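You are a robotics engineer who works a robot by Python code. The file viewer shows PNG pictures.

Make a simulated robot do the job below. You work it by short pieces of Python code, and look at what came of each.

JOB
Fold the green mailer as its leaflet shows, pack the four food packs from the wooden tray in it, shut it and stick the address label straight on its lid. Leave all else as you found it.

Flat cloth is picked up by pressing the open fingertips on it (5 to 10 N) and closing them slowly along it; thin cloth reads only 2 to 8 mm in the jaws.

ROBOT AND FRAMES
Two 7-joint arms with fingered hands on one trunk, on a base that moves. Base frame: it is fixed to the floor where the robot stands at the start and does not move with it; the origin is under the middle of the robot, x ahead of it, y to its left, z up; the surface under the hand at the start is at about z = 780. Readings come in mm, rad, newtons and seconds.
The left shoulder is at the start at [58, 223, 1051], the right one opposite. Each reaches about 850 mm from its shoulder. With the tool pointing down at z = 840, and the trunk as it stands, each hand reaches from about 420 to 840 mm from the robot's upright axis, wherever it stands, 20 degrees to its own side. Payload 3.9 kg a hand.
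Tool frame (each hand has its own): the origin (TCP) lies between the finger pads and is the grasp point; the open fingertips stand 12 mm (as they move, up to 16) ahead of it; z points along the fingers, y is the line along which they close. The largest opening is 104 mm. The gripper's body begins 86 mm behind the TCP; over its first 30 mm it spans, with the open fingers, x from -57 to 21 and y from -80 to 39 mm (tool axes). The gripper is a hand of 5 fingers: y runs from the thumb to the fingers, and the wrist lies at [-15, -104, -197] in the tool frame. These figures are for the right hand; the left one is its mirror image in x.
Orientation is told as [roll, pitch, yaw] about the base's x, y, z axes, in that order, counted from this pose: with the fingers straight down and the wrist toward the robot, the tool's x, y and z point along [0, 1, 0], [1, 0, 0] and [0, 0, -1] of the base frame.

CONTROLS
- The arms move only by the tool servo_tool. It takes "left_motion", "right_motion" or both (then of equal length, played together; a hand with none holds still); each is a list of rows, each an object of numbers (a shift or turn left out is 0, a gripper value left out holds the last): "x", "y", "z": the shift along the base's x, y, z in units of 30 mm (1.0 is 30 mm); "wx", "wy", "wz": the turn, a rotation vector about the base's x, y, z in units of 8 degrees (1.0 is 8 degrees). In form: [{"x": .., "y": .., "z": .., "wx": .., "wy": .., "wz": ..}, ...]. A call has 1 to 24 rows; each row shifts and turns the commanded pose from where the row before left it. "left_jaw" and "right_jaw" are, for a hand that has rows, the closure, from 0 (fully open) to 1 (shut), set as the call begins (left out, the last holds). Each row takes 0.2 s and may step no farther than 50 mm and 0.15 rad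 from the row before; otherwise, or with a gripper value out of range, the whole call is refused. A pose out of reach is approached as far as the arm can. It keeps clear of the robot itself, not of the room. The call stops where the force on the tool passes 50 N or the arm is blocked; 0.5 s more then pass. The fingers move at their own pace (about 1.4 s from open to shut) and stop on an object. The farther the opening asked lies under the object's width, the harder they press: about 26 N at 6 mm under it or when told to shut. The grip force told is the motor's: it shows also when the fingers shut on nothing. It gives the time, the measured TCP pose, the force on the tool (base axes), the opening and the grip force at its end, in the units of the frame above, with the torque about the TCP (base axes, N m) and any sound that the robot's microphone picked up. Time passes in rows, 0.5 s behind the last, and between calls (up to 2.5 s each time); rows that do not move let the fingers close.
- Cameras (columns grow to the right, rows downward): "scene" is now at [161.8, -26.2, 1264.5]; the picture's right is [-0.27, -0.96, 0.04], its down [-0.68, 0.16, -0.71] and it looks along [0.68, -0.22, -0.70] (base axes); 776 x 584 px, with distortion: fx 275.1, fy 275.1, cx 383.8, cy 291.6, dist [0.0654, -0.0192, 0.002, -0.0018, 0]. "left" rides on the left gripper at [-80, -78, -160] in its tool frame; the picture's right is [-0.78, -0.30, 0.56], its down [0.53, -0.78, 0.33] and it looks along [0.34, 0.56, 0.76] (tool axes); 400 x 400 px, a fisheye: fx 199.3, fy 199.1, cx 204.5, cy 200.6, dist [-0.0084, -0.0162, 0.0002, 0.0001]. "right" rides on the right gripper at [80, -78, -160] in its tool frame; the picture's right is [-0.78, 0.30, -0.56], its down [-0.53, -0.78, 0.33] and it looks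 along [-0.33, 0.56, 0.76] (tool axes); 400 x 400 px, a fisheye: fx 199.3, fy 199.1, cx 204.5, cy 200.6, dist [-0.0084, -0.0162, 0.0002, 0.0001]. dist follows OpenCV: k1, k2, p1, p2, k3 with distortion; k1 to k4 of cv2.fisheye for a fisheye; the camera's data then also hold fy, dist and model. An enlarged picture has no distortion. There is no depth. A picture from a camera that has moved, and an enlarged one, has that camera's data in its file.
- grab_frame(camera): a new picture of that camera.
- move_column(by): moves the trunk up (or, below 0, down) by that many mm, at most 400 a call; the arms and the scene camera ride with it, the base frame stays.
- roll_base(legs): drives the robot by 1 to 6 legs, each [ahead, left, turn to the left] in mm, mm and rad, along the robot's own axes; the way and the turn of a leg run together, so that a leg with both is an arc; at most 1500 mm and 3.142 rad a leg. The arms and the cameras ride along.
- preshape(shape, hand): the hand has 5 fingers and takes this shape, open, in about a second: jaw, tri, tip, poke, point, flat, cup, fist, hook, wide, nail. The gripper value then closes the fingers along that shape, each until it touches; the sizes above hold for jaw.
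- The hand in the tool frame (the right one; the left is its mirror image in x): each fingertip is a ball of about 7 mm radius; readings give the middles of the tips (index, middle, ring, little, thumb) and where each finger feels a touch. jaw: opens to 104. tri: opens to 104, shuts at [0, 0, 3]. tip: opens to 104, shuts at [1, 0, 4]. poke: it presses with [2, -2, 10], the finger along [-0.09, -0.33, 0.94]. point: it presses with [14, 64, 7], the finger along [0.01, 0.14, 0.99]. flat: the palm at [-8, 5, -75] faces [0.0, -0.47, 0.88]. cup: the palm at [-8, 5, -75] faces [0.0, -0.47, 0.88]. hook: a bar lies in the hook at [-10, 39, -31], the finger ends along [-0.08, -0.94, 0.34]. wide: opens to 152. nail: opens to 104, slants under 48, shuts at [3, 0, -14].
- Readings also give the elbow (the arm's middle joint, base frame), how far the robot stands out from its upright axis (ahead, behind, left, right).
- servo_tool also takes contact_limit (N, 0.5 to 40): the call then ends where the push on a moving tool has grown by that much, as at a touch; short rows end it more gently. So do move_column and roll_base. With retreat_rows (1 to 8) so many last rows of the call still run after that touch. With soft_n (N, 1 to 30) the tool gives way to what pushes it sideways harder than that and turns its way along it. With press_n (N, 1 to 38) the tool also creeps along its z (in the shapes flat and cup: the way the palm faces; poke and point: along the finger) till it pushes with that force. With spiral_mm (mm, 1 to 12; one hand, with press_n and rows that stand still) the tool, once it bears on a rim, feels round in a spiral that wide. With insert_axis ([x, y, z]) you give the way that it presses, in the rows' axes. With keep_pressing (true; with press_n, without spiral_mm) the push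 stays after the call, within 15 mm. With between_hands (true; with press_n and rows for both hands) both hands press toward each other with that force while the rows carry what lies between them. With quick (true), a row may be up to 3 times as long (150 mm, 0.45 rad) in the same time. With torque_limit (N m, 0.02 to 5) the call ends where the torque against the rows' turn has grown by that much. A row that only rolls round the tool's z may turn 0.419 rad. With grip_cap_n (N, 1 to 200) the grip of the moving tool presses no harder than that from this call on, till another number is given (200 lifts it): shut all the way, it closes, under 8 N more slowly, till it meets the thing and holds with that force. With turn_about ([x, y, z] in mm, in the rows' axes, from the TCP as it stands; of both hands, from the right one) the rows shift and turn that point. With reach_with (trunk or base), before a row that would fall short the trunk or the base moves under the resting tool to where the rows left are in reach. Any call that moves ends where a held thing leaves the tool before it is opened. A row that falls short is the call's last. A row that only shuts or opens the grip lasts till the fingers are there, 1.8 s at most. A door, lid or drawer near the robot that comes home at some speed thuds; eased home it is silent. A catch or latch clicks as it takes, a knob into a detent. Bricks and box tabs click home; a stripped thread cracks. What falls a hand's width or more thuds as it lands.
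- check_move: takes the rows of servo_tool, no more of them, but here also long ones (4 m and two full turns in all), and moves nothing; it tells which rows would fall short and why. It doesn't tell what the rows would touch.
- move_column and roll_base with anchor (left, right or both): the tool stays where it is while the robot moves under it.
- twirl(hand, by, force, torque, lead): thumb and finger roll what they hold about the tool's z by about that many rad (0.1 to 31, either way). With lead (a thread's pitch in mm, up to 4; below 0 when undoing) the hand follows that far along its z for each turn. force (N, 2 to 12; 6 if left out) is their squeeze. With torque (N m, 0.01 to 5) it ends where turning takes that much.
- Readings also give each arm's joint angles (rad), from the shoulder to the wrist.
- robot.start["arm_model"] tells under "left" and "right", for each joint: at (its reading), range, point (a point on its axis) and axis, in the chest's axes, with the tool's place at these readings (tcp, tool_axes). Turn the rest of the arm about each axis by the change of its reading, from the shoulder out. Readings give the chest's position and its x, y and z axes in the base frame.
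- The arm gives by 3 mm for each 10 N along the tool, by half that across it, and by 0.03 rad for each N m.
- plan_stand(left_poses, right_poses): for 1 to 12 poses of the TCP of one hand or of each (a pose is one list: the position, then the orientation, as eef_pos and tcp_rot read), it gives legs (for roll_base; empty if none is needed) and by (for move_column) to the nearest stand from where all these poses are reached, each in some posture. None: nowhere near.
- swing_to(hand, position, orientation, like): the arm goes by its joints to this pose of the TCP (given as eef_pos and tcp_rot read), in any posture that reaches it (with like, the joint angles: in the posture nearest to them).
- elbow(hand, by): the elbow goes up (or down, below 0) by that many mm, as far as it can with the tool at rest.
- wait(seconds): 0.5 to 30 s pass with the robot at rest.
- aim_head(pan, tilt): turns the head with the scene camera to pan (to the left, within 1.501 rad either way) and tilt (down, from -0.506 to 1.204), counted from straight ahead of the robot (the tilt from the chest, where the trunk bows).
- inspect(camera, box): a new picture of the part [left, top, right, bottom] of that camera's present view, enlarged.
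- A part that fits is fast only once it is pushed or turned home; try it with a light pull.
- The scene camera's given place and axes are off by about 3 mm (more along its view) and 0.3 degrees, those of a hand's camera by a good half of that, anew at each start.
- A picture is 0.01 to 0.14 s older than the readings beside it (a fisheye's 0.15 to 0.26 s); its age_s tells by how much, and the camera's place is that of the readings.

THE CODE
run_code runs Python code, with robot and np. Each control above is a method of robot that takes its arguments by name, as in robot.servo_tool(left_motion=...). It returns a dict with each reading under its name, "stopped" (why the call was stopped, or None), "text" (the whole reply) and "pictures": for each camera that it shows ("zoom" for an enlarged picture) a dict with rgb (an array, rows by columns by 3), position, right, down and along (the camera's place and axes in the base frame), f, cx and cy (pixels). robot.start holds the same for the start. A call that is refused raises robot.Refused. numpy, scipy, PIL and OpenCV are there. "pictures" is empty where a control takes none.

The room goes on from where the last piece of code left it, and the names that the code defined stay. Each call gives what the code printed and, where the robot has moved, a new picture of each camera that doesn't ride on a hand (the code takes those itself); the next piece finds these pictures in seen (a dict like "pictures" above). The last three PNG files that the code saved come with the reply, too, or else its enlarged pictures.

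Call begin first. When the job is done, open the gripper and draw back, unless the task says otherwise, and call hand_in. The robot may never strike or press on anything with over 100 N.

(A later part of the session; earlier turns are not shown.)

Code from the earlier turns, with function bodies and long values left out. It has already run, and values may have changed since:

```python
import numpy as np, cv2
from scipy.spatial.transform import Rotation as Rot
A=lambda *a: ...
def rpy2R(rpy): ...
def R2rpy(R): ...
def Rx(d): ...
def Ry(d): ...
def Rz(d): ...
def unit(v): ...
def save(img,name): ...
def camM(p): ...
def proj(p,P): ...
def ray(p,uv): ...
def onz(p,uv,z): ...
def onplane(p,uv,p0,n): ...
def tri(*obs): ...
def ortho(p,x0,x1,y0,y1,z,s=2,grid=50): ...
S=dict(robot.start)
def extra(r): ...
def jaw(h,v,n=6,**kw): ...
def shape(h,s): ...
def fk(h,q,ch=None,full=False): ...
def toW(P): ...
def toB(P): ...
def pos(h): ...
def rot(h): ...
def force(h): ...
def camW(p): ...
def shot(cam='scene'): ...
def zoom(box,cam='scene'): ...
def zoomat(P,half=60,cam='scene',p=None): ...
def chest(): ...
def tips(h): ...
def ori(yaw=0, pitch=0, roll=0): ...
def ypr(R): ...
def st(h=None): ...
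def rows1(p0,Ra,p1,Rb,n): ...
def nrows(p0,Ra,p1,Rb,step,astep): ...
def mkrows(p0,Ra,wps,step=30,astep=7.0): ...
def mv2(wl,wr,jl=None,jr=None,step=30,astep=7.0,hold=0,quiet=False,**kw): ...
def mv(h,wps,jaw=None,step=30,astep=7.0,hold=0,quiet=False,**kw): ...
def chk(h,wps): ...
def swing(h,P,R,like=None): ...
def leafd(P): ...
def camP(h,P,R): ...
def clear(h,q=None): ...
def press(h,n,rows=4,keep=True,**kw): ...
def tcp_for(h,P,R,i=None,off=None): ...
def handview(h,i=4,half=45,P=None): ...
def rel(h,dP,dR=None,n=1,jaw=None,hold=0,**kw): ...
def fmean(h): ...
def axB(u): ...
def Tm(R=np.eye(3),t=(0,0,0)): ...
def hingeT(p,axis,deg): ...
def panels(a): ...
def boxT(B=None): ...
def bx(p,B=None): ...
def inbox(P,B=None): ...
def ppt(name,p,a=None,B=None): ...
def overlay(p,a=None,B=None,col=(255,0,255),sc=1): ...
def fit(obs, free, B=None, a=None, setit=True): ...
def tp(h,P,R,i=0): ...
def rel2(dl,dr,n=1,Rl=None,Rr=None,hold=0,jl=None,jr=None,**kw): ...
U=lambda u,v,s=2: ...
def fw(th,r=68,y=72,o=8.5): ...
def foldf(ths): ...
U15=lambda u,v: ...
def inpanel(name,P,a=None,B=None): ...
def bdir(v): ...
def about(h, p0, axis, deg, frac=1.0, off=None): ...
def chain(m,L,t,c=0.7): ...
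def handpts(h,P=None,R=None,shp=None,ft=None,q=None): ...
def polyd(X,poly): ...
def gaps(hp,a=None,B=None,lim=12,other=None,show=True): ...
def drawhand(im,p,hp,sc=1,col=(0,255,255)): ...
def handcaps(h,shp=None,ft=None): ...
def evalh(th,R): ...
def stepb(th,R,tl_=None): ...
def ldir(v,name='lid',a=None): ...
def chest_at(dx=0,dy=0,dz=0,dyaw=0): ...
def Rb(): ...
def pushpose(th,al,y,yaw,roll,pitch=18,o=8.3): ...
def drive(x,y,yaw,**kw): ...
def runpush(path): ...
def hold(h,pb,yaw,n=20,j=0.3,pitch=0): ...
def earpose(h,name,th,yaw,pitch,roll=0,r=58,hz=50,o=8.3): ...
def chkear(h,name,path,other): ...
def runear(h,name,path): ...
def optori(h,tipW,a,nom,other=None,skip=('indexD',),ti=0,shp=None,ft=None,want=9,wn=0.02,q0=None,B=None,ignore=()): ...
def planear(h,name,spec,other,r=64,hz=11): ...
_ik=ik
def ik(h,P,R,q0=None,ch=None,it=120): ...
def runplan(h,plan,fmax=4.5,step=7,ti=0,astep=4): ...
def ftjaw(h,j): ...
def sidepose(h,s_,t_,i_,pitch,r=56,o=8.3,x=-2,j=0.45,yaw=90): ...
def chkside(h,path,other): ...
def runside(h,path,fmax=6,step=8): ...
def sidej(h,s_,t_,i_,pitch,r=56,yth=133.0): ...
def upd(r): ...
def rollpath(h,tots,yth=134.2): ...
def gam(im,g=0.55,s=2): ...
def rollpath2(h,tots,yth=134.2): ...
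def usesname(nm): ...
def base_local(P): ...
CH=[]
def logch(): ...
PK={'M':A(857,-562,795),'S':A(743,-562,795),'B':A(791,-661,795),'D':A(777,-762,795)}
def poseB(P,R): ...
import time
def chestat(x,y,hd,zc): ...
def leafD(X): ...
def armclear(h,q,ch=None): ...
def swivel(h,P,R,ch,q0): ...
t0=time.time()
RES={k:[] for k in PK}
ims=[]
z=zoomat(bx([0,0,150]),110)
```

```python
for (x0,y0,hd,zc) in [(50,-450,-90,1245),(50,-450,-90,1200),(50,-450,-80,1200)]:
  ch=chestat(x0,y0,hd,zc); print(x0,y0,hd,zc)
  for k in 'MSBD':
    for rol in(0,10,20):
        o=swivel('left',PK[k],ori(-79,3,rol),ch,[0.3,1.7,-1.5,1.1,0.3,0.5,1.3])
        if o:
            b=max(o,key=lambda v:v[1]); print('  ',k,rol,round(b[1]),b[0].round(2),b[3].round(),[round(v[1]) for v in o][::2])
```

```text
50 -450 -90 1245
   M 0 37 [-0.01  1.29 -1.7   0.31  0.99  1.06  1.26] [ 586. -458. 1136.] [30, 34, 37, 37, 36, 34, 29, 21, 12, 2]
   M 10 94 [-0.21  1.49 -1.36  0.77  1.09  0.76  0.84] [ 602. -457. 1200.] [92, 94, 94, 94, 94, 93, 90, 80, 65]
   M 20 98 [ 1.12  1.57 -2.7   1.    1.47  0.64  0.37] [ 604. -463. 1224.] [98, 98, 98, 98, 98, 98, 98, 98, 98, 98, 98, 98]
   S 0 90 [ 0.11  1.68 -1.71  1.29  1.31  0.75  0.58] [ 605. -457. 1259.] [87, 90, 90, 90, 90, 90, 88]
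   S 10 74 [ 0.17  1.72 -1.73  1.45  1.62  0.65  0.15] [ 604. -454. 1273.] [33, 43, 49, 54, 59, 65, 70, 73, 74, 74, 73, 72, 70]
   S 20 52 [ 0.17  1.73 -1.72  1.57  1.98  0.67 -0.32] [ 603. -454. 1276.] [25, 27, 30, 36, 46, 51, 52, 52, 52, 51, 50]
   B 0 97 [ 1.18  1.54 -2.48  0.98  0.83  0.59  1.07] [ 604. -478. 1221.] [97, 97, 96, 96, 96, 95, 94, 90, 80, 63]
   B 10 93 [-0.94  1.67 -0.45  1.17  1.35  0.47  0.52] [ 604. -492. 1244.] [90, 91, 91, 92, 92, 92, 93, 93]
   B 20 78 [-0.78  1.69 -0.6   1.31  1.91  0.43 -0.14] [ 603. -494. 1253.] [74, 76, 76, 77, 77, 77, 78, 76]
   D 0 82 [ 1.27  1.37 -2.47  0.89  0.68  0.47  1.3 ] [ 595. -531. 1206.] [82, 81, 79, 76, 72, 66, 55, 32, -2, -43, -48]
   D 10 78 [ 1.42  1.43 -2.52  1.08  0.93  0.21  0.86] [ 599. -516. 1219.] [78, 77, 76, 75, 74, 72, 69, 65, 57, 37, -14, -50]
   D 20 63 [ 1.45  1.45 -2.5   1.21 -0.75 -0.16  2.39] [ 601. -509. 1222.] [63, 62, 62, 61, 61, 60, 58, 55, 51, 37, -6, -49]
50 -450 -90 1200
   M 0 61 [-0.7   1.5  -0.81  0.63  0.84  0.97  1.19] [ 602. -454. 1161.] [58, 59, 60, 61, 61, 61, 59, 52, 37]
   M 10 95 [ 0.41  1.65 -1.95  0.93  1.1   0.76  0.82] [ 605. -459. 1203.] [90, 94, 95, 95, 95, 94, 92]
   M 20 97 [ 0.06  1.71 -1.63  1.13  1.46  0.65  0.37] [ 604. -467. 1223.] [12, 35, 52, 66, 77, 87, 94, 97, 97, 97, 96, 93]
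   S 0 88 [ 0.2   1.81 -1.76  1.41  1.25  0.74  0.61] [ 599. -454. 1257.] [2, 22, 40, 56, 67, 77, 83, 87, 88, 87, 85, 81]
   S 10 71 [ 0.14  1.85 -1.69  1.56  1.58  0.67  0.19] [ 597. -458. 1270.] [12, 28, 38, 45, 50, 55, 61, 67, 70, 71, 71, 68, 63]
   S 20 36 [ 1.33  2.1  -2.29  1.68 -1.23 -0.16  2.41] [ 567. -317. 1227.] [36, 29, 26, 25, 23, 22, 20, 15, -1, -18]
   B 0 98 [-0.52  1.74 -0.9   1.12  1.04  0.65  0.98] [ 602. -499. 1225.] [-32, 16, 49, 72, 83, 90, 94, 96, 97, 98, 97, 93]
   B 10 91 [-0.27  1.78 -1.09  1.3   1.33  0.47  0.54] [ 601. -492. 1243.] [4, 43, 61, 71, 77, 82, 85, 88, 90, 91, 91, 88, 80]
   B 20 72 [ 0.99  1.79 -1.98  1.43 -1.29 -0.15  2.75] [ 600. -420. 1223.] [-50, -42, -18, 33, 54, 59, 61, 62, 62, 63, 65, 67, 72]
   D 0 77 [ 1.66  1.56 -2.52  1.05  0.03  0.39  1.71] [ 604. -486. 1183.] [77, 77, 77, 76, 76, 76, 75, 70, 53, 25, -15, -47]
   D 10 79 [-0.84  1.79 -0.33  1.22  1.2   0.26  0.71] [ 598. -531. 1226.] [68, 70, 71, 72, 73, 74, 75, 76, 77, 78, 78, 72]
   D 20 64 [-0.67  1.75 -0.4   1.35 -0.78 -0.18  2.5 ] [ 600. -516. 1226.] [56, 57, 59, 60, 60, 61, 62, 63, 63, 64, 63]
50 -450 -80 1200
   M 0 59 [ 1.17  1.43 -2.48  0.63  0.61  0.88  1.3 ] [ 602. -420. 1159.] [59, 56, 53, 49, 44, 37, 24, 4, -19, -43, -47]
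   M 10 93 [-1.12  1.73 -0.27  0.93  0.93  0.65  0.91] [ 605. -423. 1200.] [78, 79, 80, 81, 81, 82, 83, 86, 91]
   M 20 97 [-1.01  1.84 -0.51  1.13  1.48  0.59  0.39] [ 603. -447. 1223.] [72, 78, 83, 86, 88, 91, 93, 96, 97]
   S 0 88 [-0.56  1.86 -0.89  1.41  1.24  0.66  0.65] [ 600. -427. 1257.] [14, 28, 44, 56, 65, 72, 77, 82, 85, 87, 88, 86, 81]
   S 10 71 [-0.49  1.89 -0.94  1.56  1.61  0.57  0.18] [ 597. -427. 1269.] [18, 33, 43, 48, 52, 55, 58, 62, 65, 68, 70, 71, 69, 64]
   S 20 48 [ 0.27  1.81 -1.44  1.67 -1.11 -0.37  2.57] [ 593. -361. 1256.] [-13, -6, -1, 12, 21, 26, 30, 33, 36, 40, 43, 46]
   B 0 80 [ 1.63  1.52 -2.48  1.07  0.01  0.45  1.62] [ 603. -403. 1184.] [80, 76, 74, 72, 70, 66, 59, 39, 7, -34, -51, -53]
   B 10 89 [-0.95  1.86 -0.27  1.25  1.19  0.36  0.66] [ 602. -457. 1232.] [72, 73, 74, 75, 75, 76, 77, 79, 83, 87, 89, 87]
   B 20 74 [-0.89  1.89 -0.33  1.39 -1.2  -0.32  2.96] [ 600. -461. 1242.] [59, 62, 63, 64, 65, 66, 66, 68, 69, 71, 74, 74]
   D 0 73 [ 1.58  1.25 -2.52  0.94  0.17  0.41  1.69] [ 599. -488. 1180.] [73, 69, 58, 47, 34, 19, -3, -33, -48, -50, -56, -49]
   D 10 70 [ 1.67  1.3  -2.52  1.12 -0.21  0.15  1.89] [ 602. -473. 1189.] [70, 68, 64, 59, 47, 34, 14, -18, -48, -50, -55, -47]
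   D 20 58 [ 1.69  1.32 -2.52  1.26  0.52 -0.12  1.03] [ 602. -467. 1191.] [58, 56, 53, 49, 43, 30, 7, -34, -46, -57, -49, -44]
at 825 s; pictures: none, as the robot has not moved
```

```python
def localP(v):
    o=toW(list(S['robot x, y, heading'][:2])+[0]); hd=np.degrees(S['robot x, y, heading'][2])+10.9
    return o+Rz(hd)@np.array(v,float)
def hdg(): return np.degrees(S['robot x, y, heading'][2])+10.9
drive(-270,-120,-90)
mv('right',[(localP([300,-220,1020]),Rz(hdg())@ori(60,10))],step=40)
print(S['stands out']); st('left')
Pc=localP([80,640,1140]); Rc_=ori(-85,3,5)
o=swivel('left',Pc,Rc_,None,[0.3,1.7,-1.5,1.1,0.3,0.9,1.3])
for v in o[::2]: print(v[0].round(2),v[3].round())
```

```text
base None [-268.2 -115.4    0. ] -89.5
right pos [-485.3 -416.4 1022.2] ypr [-29.5   9.9   0.1] F [ 0.  -0.2 -0.5] w 71.3 ff 0.1 jaw q [ 0.14  1.62 -0.39  2.4   1.72 -0.57 -0.4 ] elb [-817. -150. 1266.]
[409.0, 322.0, 583.0, 620.0]
left pos [ -80.1 -452.5 1167.1] ypr [-139.4    2.5   -3.1] F [-0.   0.2  0.4] w 73.6 ff 0.0 jaw q [ 1.04  1.06 -0.51  2.28  1.64 -1.49  0.26] elb [ 239. -280. 1182.]
[ 1.61  2.54 -1.31  1.84  1.96 -1.23 -0.65] [ 159.  135. 1248.]
[ 1.94  2.46 -1.28  1.84  1.74 -1.52 -0.57] [ 178.  104. 1170.]
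[ 2.27  2.38 -1.28  1.84  1.54 -1.8  -0.55] [ 196.   52. 1112.]
at 831 s; pictures: scene
```

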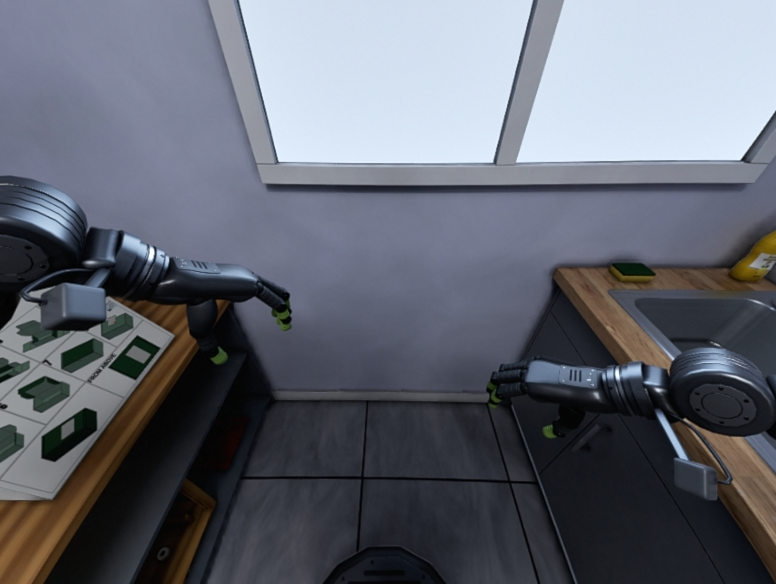

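```python
chP=chestat(50,-450,-90,1245)
def trace(h,wps,q,ch,step=25,show=1):
    P0,R0_=fk(h,q,ch); out=[]
    for P1_,R1_ in wps:
        n=max(1,int(np.linalg.norm(P1_-P0)/step)+1); rv=Rot.from_matrix(R1_@R0_.T).as_rotvec(); m=1e9; em=0
        for i in range(1,n+1):
            q,e1,e2,_=_ik(h,P0+(P1_-P0)*i/n,Rot.from_rotvec(rv*i/n).as_matrix()@R0_,q,ch,30); c=armclear(h,q,ch); m=min(m,c[0]); em=max(em,e1)
        if show: print(P1_.round(),q.round(2),'err',round(em,1),'minclear',round(m),'elb',c[2].round())
        P0,R0_=P1_,R1_
    return q
Rk=ori(-79,3,0)
q=np.array([0.11,1.68,-1.71,1.29,1.31,0.75,0.58])
q=trace('left',[(PK['S'],Rk),(A(760,-562,950),Rk),(A(760,-562,1120),Rk),(A(760,-520,1120),ori(-85,3,0))],q,chP)
qc=q.copy()
for k,rol in(('M',10),('B',0),('D',0)):
    trace('left',[(PK[k]*A(1,1,0)+A(-20,0,1120),ori(-79,3,rol)),(PK[k]+A(0,0,150),ori(-79,3,rol)),(PK[k],ori(-79,3,rol))],qc,chP)
```

```text
[ 743. -562.  795.] [ 0.11  1.68 -1.71  1.29  1.31  0.75  0.58] err 0.0 minclear 90 elb [ 605. -458. 1259.]
[ 760. -562.  950.] [ 0.03  2.08 -1.63  1.51  1.12  0.81  0.83] err 0.0 minclear 79 elb [ 573. -458. 1385.]
[ 760. -562. 1120.] [-0.08  2.44 -1.64  1.54  0.99  1.06  1.14] err 0.0 minclear 113 elb [ 504. -481. 1481.]
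[ 760. -520. 1120.] [ 0.    2.4  -1.75  1.46  0.91  1.19  1.05] err 0.0 minclear 229 elb [ 514. -459. 1472.]
[ 837. -562. 1120.] [-0.08  2.32 -1.62  1.31  1.    0.99  1.11] err 0.0 minclear 233 elb [ 530. -480. 1453.]
[ 857. -562.  945.] [-0.01  1.92 -1.6   1.15  1.09  0.8   0.89] err 0.0 minclear 162 elb [ 591. -463. 1338.]
[ 857. -562.  795.] [ 0.01  1.49 -1.62  0.77  1.14  0.77  0.83] err 0.1 minclear 94 elb [ 602. -461. 1200.]
[ 771. -661. 1120.] [-0.25  2.43 -1.37  1.45  1.01  0.96  1.31] err 0.0 minclear 231 elb [ 507. -525. 1470.]
[ 791. -661.  945.] [-0.28  2.01 -1.2   1.3   1.04  0.72  1.08] err 0.0 minclear 126 elb [ 582. -503. 1358.]
[ 791. -661.  795.] [-0.31  1.54 -0.91  0.98  0.7   0.56  1.13] err 0.2 minclear 96 elb [ 604. -466. 1217.]
[ 757. -762. 1120.] [-0.43  2.46 -1.11  1.38  1.02  0.85  1.48] err 0.0 minclear 224 elb [ 497. -573. 1461.]
[ 777. -762.  945.] [-0.62  2.05 -0.78  1.23  1.01  0.59  1.26] err 0.0 minclear 111 elb [ 574. -555. 1349.]
[ 777. -762.  795.] [-1.12  1.8  -0.02  1.01  1.01  0.54  1.1 ] err 174.2 minclear 100 elb [ 595. -539. 1259.]
at 831 s; pictures: none, as the robot has not moved
```

```python
r=upd(robot.elbow(hand='right',by=-150)); print(r['stopped'],S['stands out']); st('right')
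Pc=localP([90,690,1120]); Rc_=ori(-85,3,0)
q,e1,e2,pts=_ik('left',Pc,Rc_,qc,None,100); print(Pc.round(),q.round(2),e1,e2)
# joint-space line preview
qa=np.array(S['left_joint angles'])
for t in np.linspace(0,1,7): print(fk('left',qa+(q-qa)*t)[0].round(),end=' ')
```

```text
None [408.0, 326.0, 582.0, 619.0]
right pos [-484.9 -416.5 1021.4] ypr [-29.6   9.9   0.3] F [-0.3 -0.8 -1. ] w 71.3 ff 0.1 jaw q [ 1.38  1.6  -1.58  2.4   1.7  -0.64 -0.39] elb [-817. -147. 1243.]
[ 423. -198. 1120.] [-0.03  2.44 -1.7   1.56  0.93  1.13  1.03] 0.004699305227154927 0.0004342779776869679
[ -80. -451. 1167.] [ -36. -510. 1091.] [  66. -531. 1003.] [ 199. -490.  941.] [ 324. -399.  939.] [ 404. -291. 1004.] [ 423. -198. 1120.]
at 835 s; pictures: scene
```

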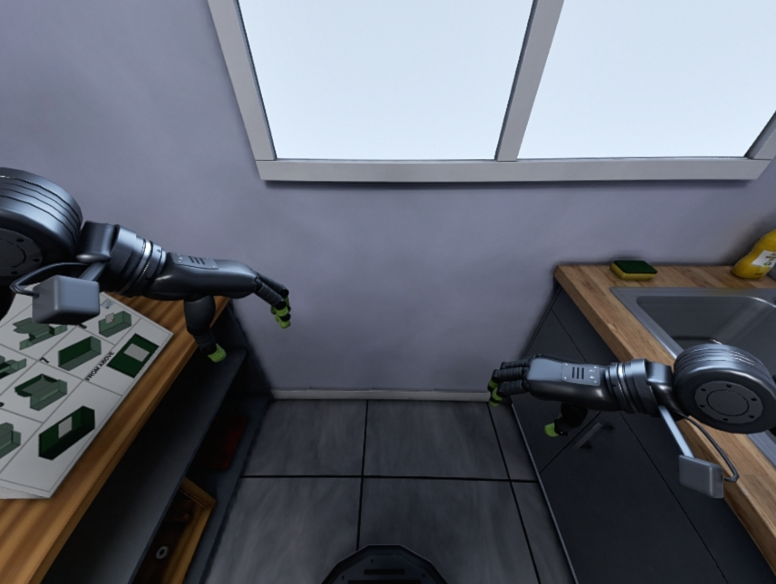

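```python
swing('left',Pc,Rc_,like=[float(v) for v in q]); st('left'); print(S['stands out'])
upd(robot.aim_head(pan=1.2,tilt=0.6))
```

```text
left pos [ 423.7 -197.3 1120.9] ypr [-84.7   2.8   0.1] F [-0.   0.6 -0.3] w 73.7 ff 0.0 jaw q [ 0.02  2.44 -1.69  1.56  0.88  1.09  1.05] elb [ 185. -118. 1491.]
left pos [ 423.7 -197.3 1120.9] ypr [-84.7   2.8   0.1] F [-0.   0.6 -0.3] w 73.7 ff 0.0 jaw q [ 0.02  2.44 -1.69  1.56  0.88  1.09  1.05] elb [ 185. -118. 1491.]
[365.0, 322.0, 752.0, 618.0]
at 842 s; pictures: scene
```

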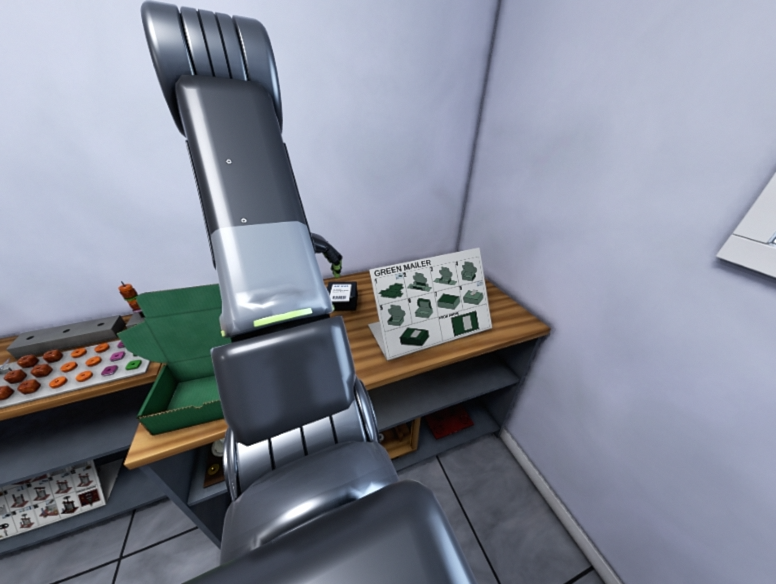

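```python
drive(-60,-450,-90)
drive(40,-450,-90)
st('left'); print(clear('left'),S['stands out'])
p=shot('left'); save(cv2.resize(p['rgb'],None,fx=2.5,fy=2.5,interpolation=cv2.INTER_CUBIC),'a.png')
```

```text
base None [ -60.5 -454.8    0. ] -89.4
base None [  43.8 -451.5    0. ] -89.7
left pos [ 732.4 -533.3 1119.5] ypr [-84.8   2.9  -0.1] F [ 0.4 -0.2  0.4] w 73.7 ff 0.0 jaw q [ 0.02  2.44 -1.69  1.57  0.88  1.09  1.05] elb [ 493. -460. 1494.]
{'upper': (284, 412), 'fore': (270, 472), 'wrist': (217, 405), 'cam': (219, 463)} [364.0, 322.0, 752.0, 617.0]
at 847 s; pictures: scene, a.png
```

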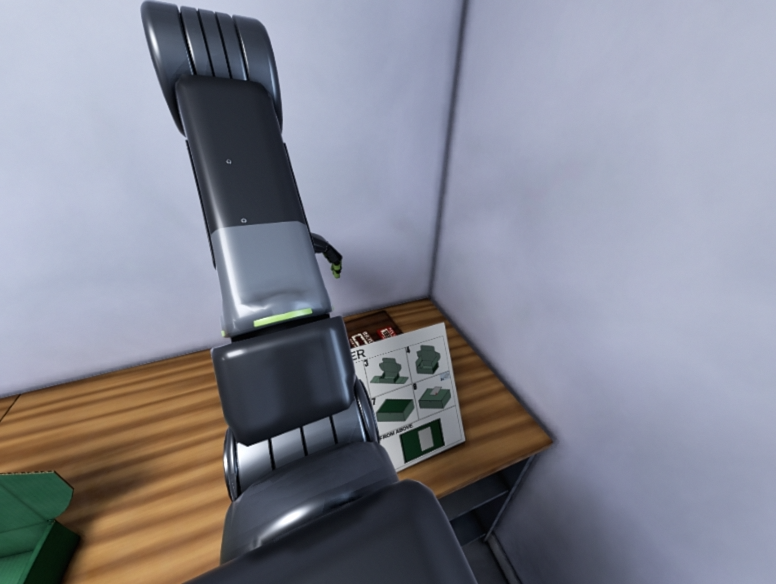

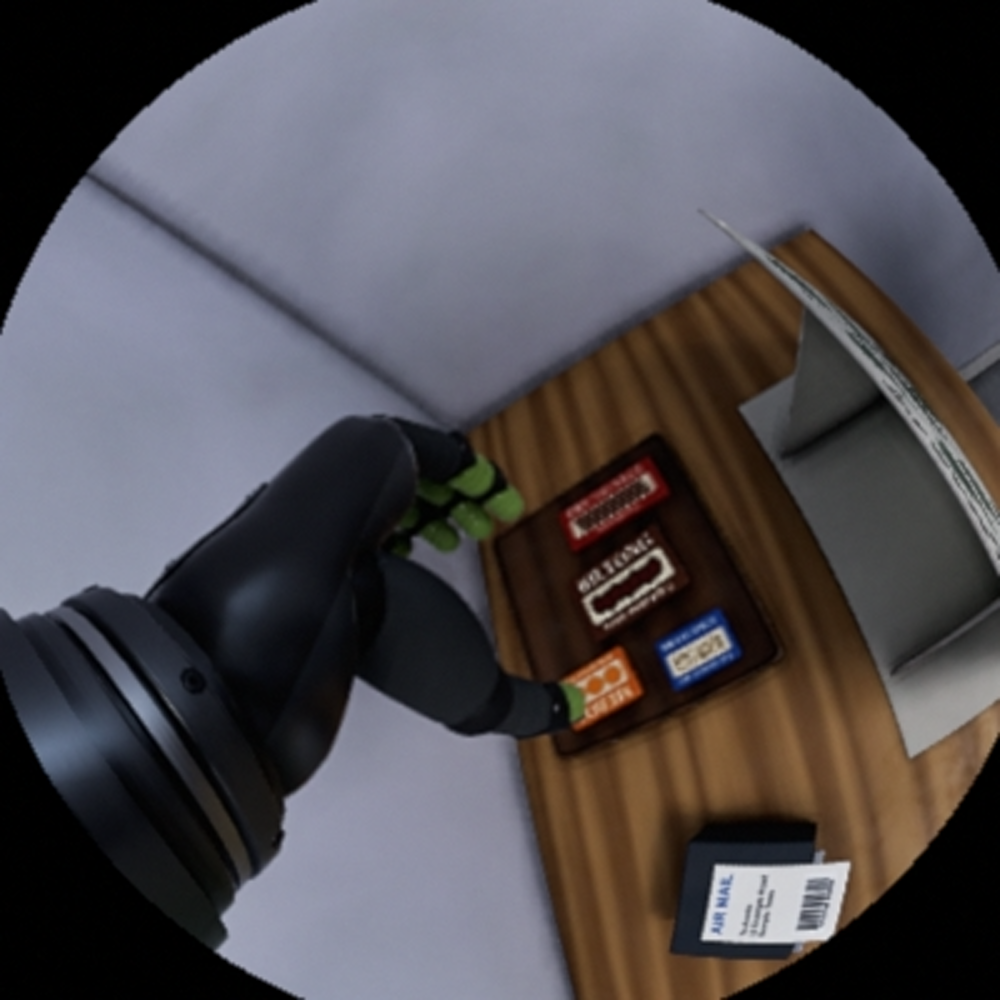

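```python
z0=zoom([190,160,330,310],'left')
zl0=zoom([250,305,360,399],'left')
def safe_mv(h,P,R,jaw=None,seg=60,minc=35,**kw):
    P0,R0_=pos(h),rot(h); n=max(1,int(np.ceil(np.linalg.norm(P-P0)/seg))); rv=Rot.from_matrix(R@R0_.T).as_rotvec()
    for i in range(1,n+1):
        r=mv(h,[(P0+(P-P0)*i/n,Rot.from_rotvec(rv*i/n).as_matrix()@R0_)],jaw=jaw,quiet=True,**kw); c=armclear(h,S[h+'_joint angles'])
        if r['stopped'] or c[0]<minc or 'short' in r['text']:
            print('HALT',r['stopped'],c); st(h); return False
    print('clear',round(c[0]),round(c[1]),end=' '); st(h); return True
Rk=ori(-79,3,0)
safe_mv('left',A(800,-560,960),Rk,jaw=0.0); pa=shot('left'); z1=zoom([170,130,370,330],'left')
safe_mv('left',A(790,-650,930),Rk); pb=shot('left'); z2=zoom([170,150,370,350],'left')
save(np.hstack([gam(z1['rgb'],0.75,2),gam(z2['rgb'],0.75,2)]),'a.png'); print(z1['rgb'].shape)
```

```text
clear 141 131 left pos [ 798.4 -560.5  960.6] ypr [-78.9   2.8   0. ] F [0.7 0.1 0.5] w 95.9 ff 0.1 jaw q [ 0.06  1.98 -1.62  1.25  0.96  0.86  1.03] elb [ 574. -450. 1367.]
clear 121 141 left pos [ 790.  -649.2  928.9] ypr [-78.9   2.9   0.3] F [-0.2  0.9  0.1] w 95.9 ff 0.1 jaw q [-0.04  1.9  -1.28  1.24  0.81  0.63  1.17] elb [ 584. -465. 1341.]
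(400, 400, 3)
at 854 s; pictures: scene, a.png
```

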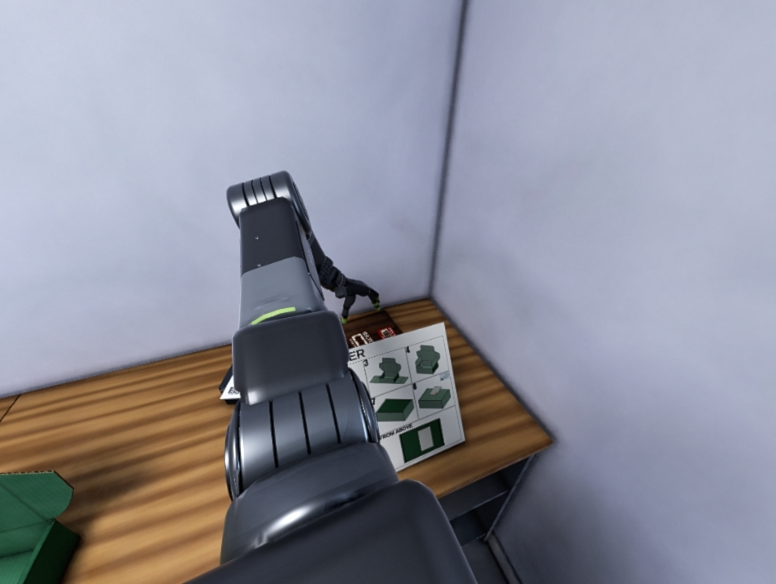

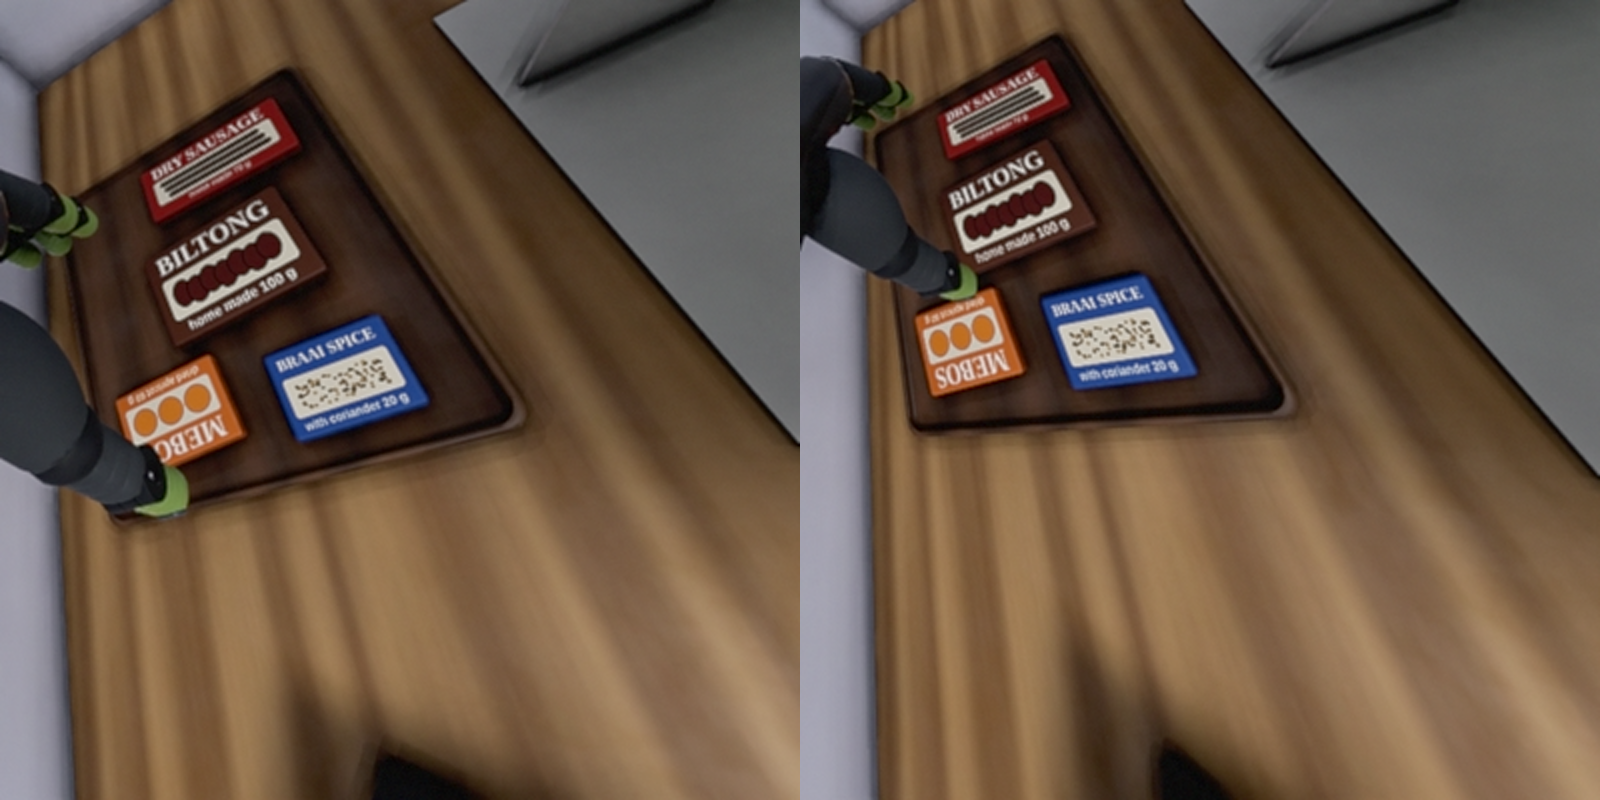

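```python
def samp(p,Q):
    uv=proj(p,Q.reshape(-1,3)).astype(np.float32).reshape(Q.shape[:2]+(2,)); return cv2.remap(np.ascontiguousarray(p['rgb']),uv[...,0],uv[...,1],cv2.INTER_CUBIC)
def grid(c,hx,hy,zz,s=1.0,yaw=0):
    xs=np.arange(hx,-hx,-1/s); ys=np.arange(hy,-hy,-1/s); X,Y=np.meshgrid(xs,ys,indexing='ij'); c_,s_=np.cos(np.radians(yaw)),np.sin(np.radians(yaw))
    return np.stack([c[0]+c_*X-s_*Y,c[1]+s_*X+c_*Y,np.full_like(X,zz)],-1)
def ncc(a,b):
    a=a.astype(float)-a.mean((0,1)); b=b.astype(float)-b.mean((0,1)); return (a*b).sum()/np.sqrt((a*a).sum()*(b*b).sum())
for k,P in PK.items():
    zs=np.arange(780,830,1.); out=[]
    for pp,qq in((z1,z2),(z0,z2)):
        sc=[ncc(samp(pp,grid(P,26,16,zz)),samp(qq,grid(P,26,16,zz))) for zz in zs]; out.append((zs[np.argmax(sc)],round(max(sc),2)))
    print(k,out)
ims=[]
for pp in(z1,z2):
    im=samp(pp,grid(A(805,-660,0),150,200,800,s=2.5)); im=(255*(im/255.)**0.7).astype(np.uint8)
    ims.append(im)
save(np.vstack(ims),'a.png')
```

```text
M [(np.float64(793.0), np.float64(0.99)), (np.float64(791.0), np.float64(0.81))]
S [(np.float64(791.0), np.float64(0.95)), (np.float64(790.0), np.float64(0.96))]
B [(np.float64(792.0), np.float64(0.99)), (np.float64(786.0), np.float64(0.96))]
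D [(np.float64(787.0), np.float64(0.96)), (np.float64(820.0), np.float64(0.86))]
at 854 s; pictures: a.png
```

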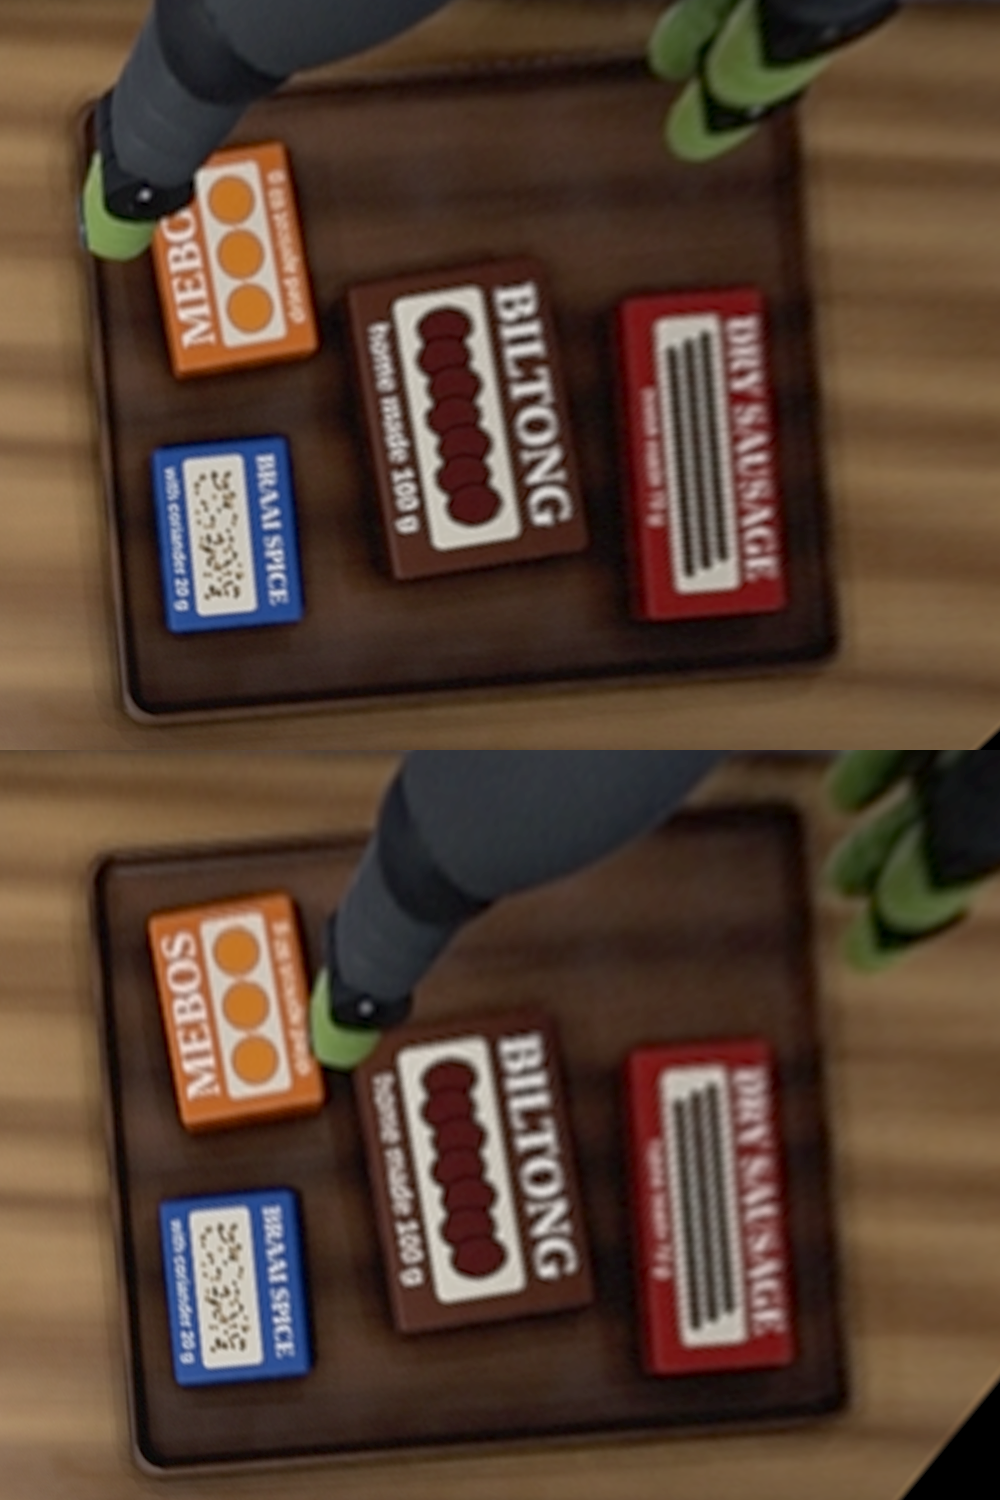

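```python
safe_mv('left',A(750,-500,870),ori(-84.7,3,0),jaw=0.3)
pc=shot('left'); zs_={}
for k,P in (('S',A(744,-553,791)),('M',A(853,-556,793)),('B',A(789,-651,792)),('D',A(772,-745,790))):
    zs_[k]=zoomat(P,42 if k in'SB' else 36,'left',pc)
save(np.vstack([np.hstack([gam(zs_[k]['rgb'],0.6,2) for k in row]) for row in('SM','BD')]),'a.png')
```

```text
clear 88 86 left pos [ 751.7 -498.7  869.7] ypr [-84.7   3.3   0.1] F [ 0.4 -0.3 -0.2] w 71.5 ff 0.0 jaw q [ 0.08  1.8  -1.87  1.28  1.21  1.    0.64] elb [ 585. -451. 1307.]
at 859 s; pictures: scene, a.png
```

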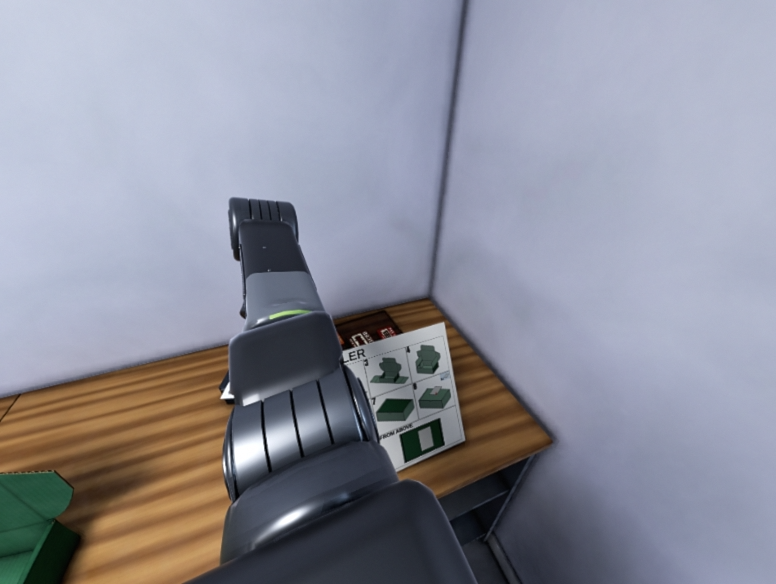

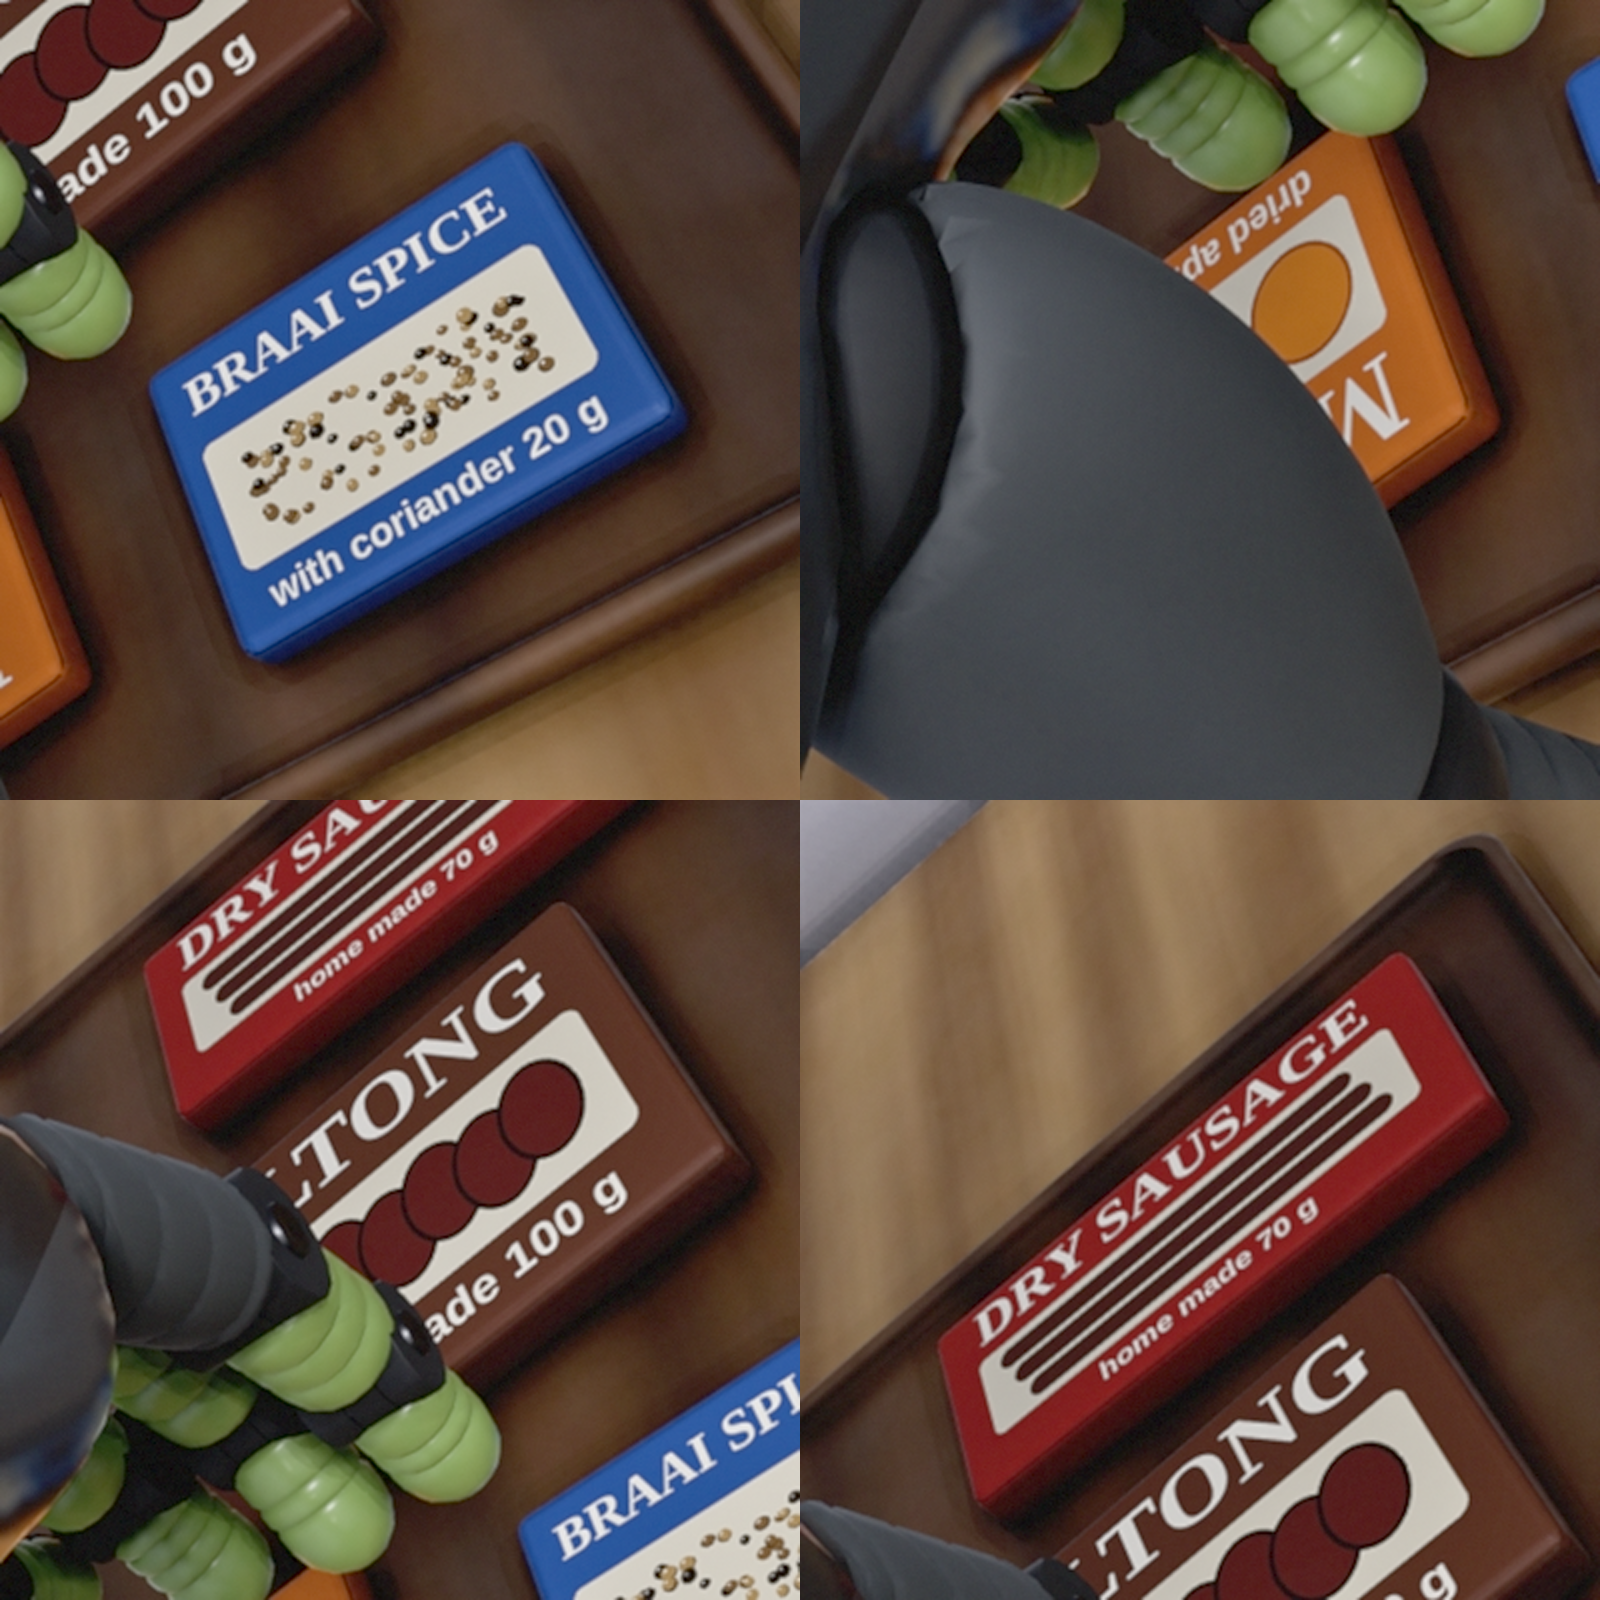

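```python
PKS={'B':dict(c=A(789,-651.3,795),yaw=8.3,L=118,W=78),'D':dict(c=A(774.5,-747,795),yaw=4,L=130,W=55),'S':dict(c=A(742,-553,795),yaw=5.3,L=75,W=53),'M':dict(c=A(854,-554,795),yaw=8.9,L=86,W=57)}
def pkpose(k,zz,rol=0):
    d=PKS[k]; R=ori(d['yaw']-90,0,rol); return A(d['c'][0],d['c'][1],zz)-R@A(3,0,0),R
def pkview(k,h='left',half=70):
    d=PKS[k]; p=zoomat(d['c'],half,h); im=gam(p['rgb'],0.7,2).copy()
    Q=[d['c']+Rz(d['yaw'])@A(a*d['L']/2,b*d['W']/2,0) for a,b in((1,1),(1,-1),(-1,-1),(-1,1))]
    cv2.polylines(im,[np.round((proj(p,Q)+0.5)*2-0.5).astype(np.int32)],True,(255,0,255),1,cv2.LINE_AA)
    for t in tips(h):
        uv=(proj(p,[t,A(t[0],t[1],d['c'][2])])+0.5)*2-0.5; cv2.circle(im,tuple(int(v) for v in uv[0]),4,(255,255,0),-1); cv2.circle(im,tuple(int(v) for v in uv[1]),4,(0,255,255),-1)
    return p,im
P,R=pkpose('B',828)
safe_mv('left',P+A(0,0,45),R,jaw=0.14); safe_mv('left',P,R)
p,im=pkview('B'); save(im,'a.png')
```

```text
clear 115 91 left pos [ 785.6 -652.2  873.5] ypr [-81.6   0.2   0.1] F [0.6 0.5 0.2] w 88.6 ff 0.1 jaw q [-0.02  1.75 -1.23  1.12  0.62  0.59  1.24] elb [ 593. -468. 1292.]
clear 114 45 left pos [ 785.2 -651.1  827.8] ypr [-81.6  -0.3  -0.1] F [-0.  -0.5  0.7] w 88.6 ff 0.0 jaw q [-0.03  1.61 -1.19  1.    0.53  0.58  1.27] elb [ 595. -464. 1250.]
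at 863 s; pictures: scene, a.png
```

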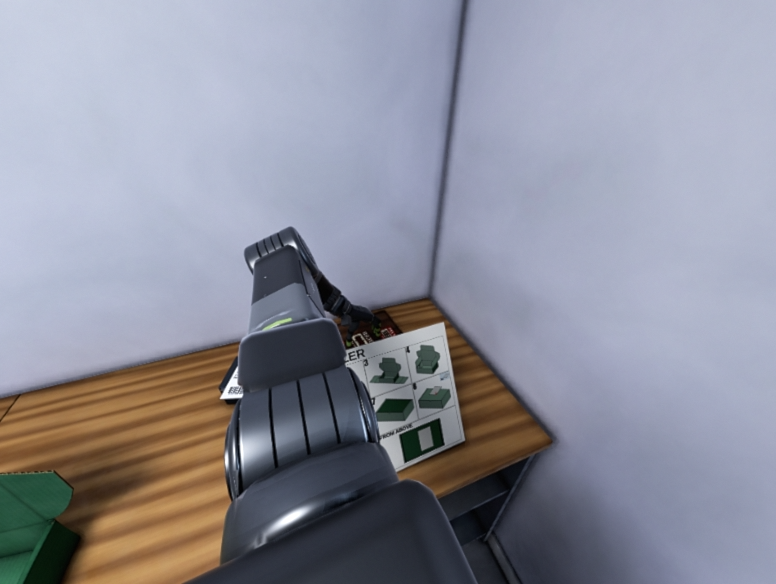

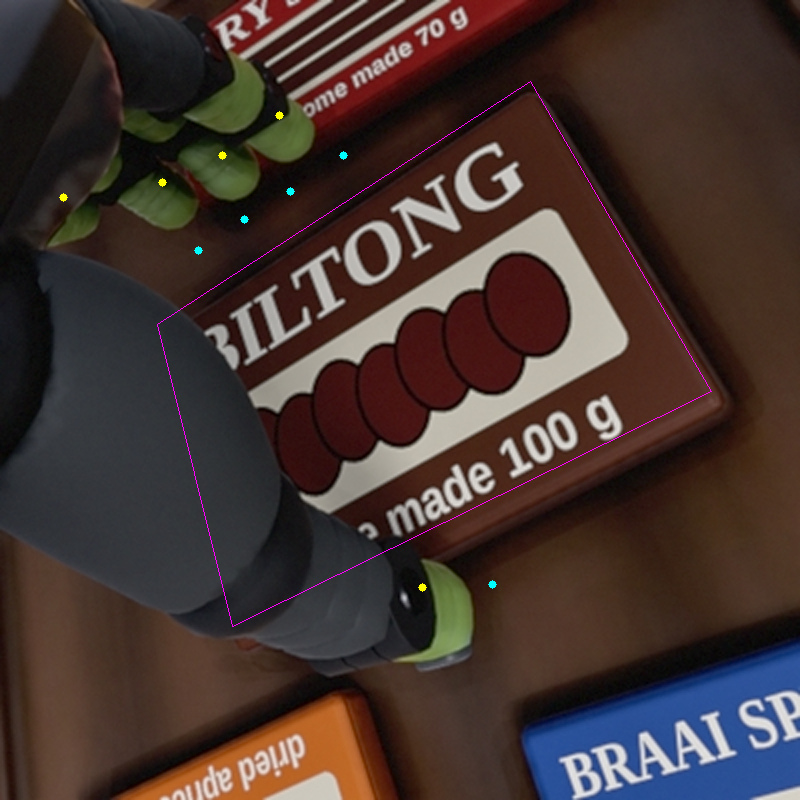

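```python
P,R=pkpose('B',790); 
r=mv('left',[(P+A(0,1,0),R)],step=3,contact_limit=2.5); print(S['left_touch'],tips('left')[:,2].round(1) if isinstance(tips('left'),np.ndarray) else '')
```

```text
> stopped in row 13 (left hand): the force on the tool changed by as much as was asked; the commanded pose now lies on the row's line, as far along as the tool got
STOPPED: stopped in row 13 (left hand): the force on the tool changed by as much as was asked; the commanded pose now lies on the row's line, as far along as the tool got
left pos [ 786.2 -652.   797.7] ypr [-81.7   0.1   0.2] F [ 0.4 -0.7  0.7] w 88.6 ff 0.0 jaw q [-0.02  1.52 -1.17  0.9   0.49  0.59  1.26] elb [ 594. -466. 1217.]
[None, [6.9, 52.5, 12.4], None, None, None] [793.8 793.9 798.  814.7 794.5]
at 866 s; pictures: scene
```

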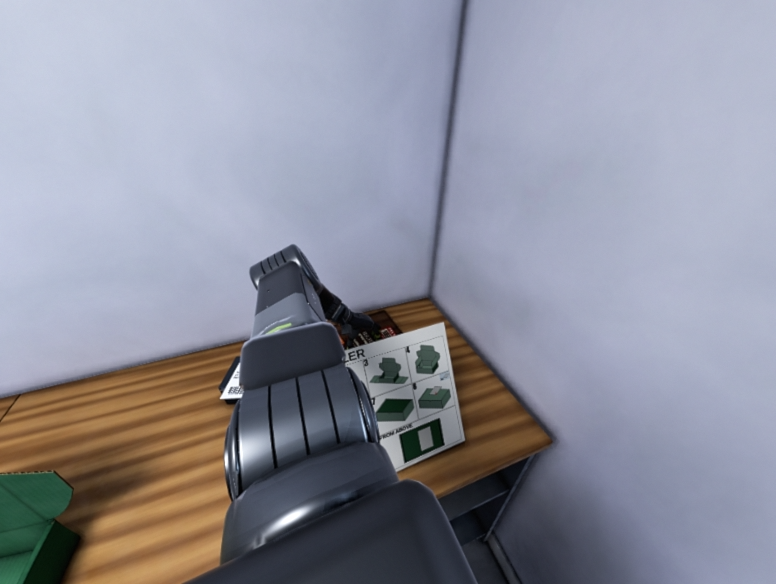

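```python
jaw('left',0.45,n=5,grip_cap_n=14); st('left'); print(S['left_touch'])
rel('left',A(0,0,24),n=4,hold=2); st('left'); print(S['left_touch'])
p,im=pkview('B'); save(im,'a.png')
```

```text
left pos [ 786.3 -651.7  798. ] ypr [-81.7   0.1   0.2] F [-0.3 -0.4  1. ] w 76.5 ff 14.3 jaw q [-0.02  1.52 -1.17  0.9   0.49  0.59  1.26] elb [ 594. -466. 1217.]
[[-6.3, 39.4, 3.4], [9.7, 40.6, 5.6], [26.7, 39.9, -0.3], None, [-0.4, -39.7, 2.7]]
left pos [ 786.4 -651.   822.6] ypr [-81.7   0.1   0.1] F [ 0.3  0.8 -0.6] w 76.5 ff 13.4 jaw q [-0.05  1.6  -1.18  0.99  0.56  0.58  1.24] elb [ 590. -466. 1245.]
[[-5.6, 40.3, 5.4], [11.2, 39.2, 3.6], [26.9, 38.6, 0.9], None, [-0.1, -40.1, 2.8]]
at 870 s; pictures: scene, a.png
```

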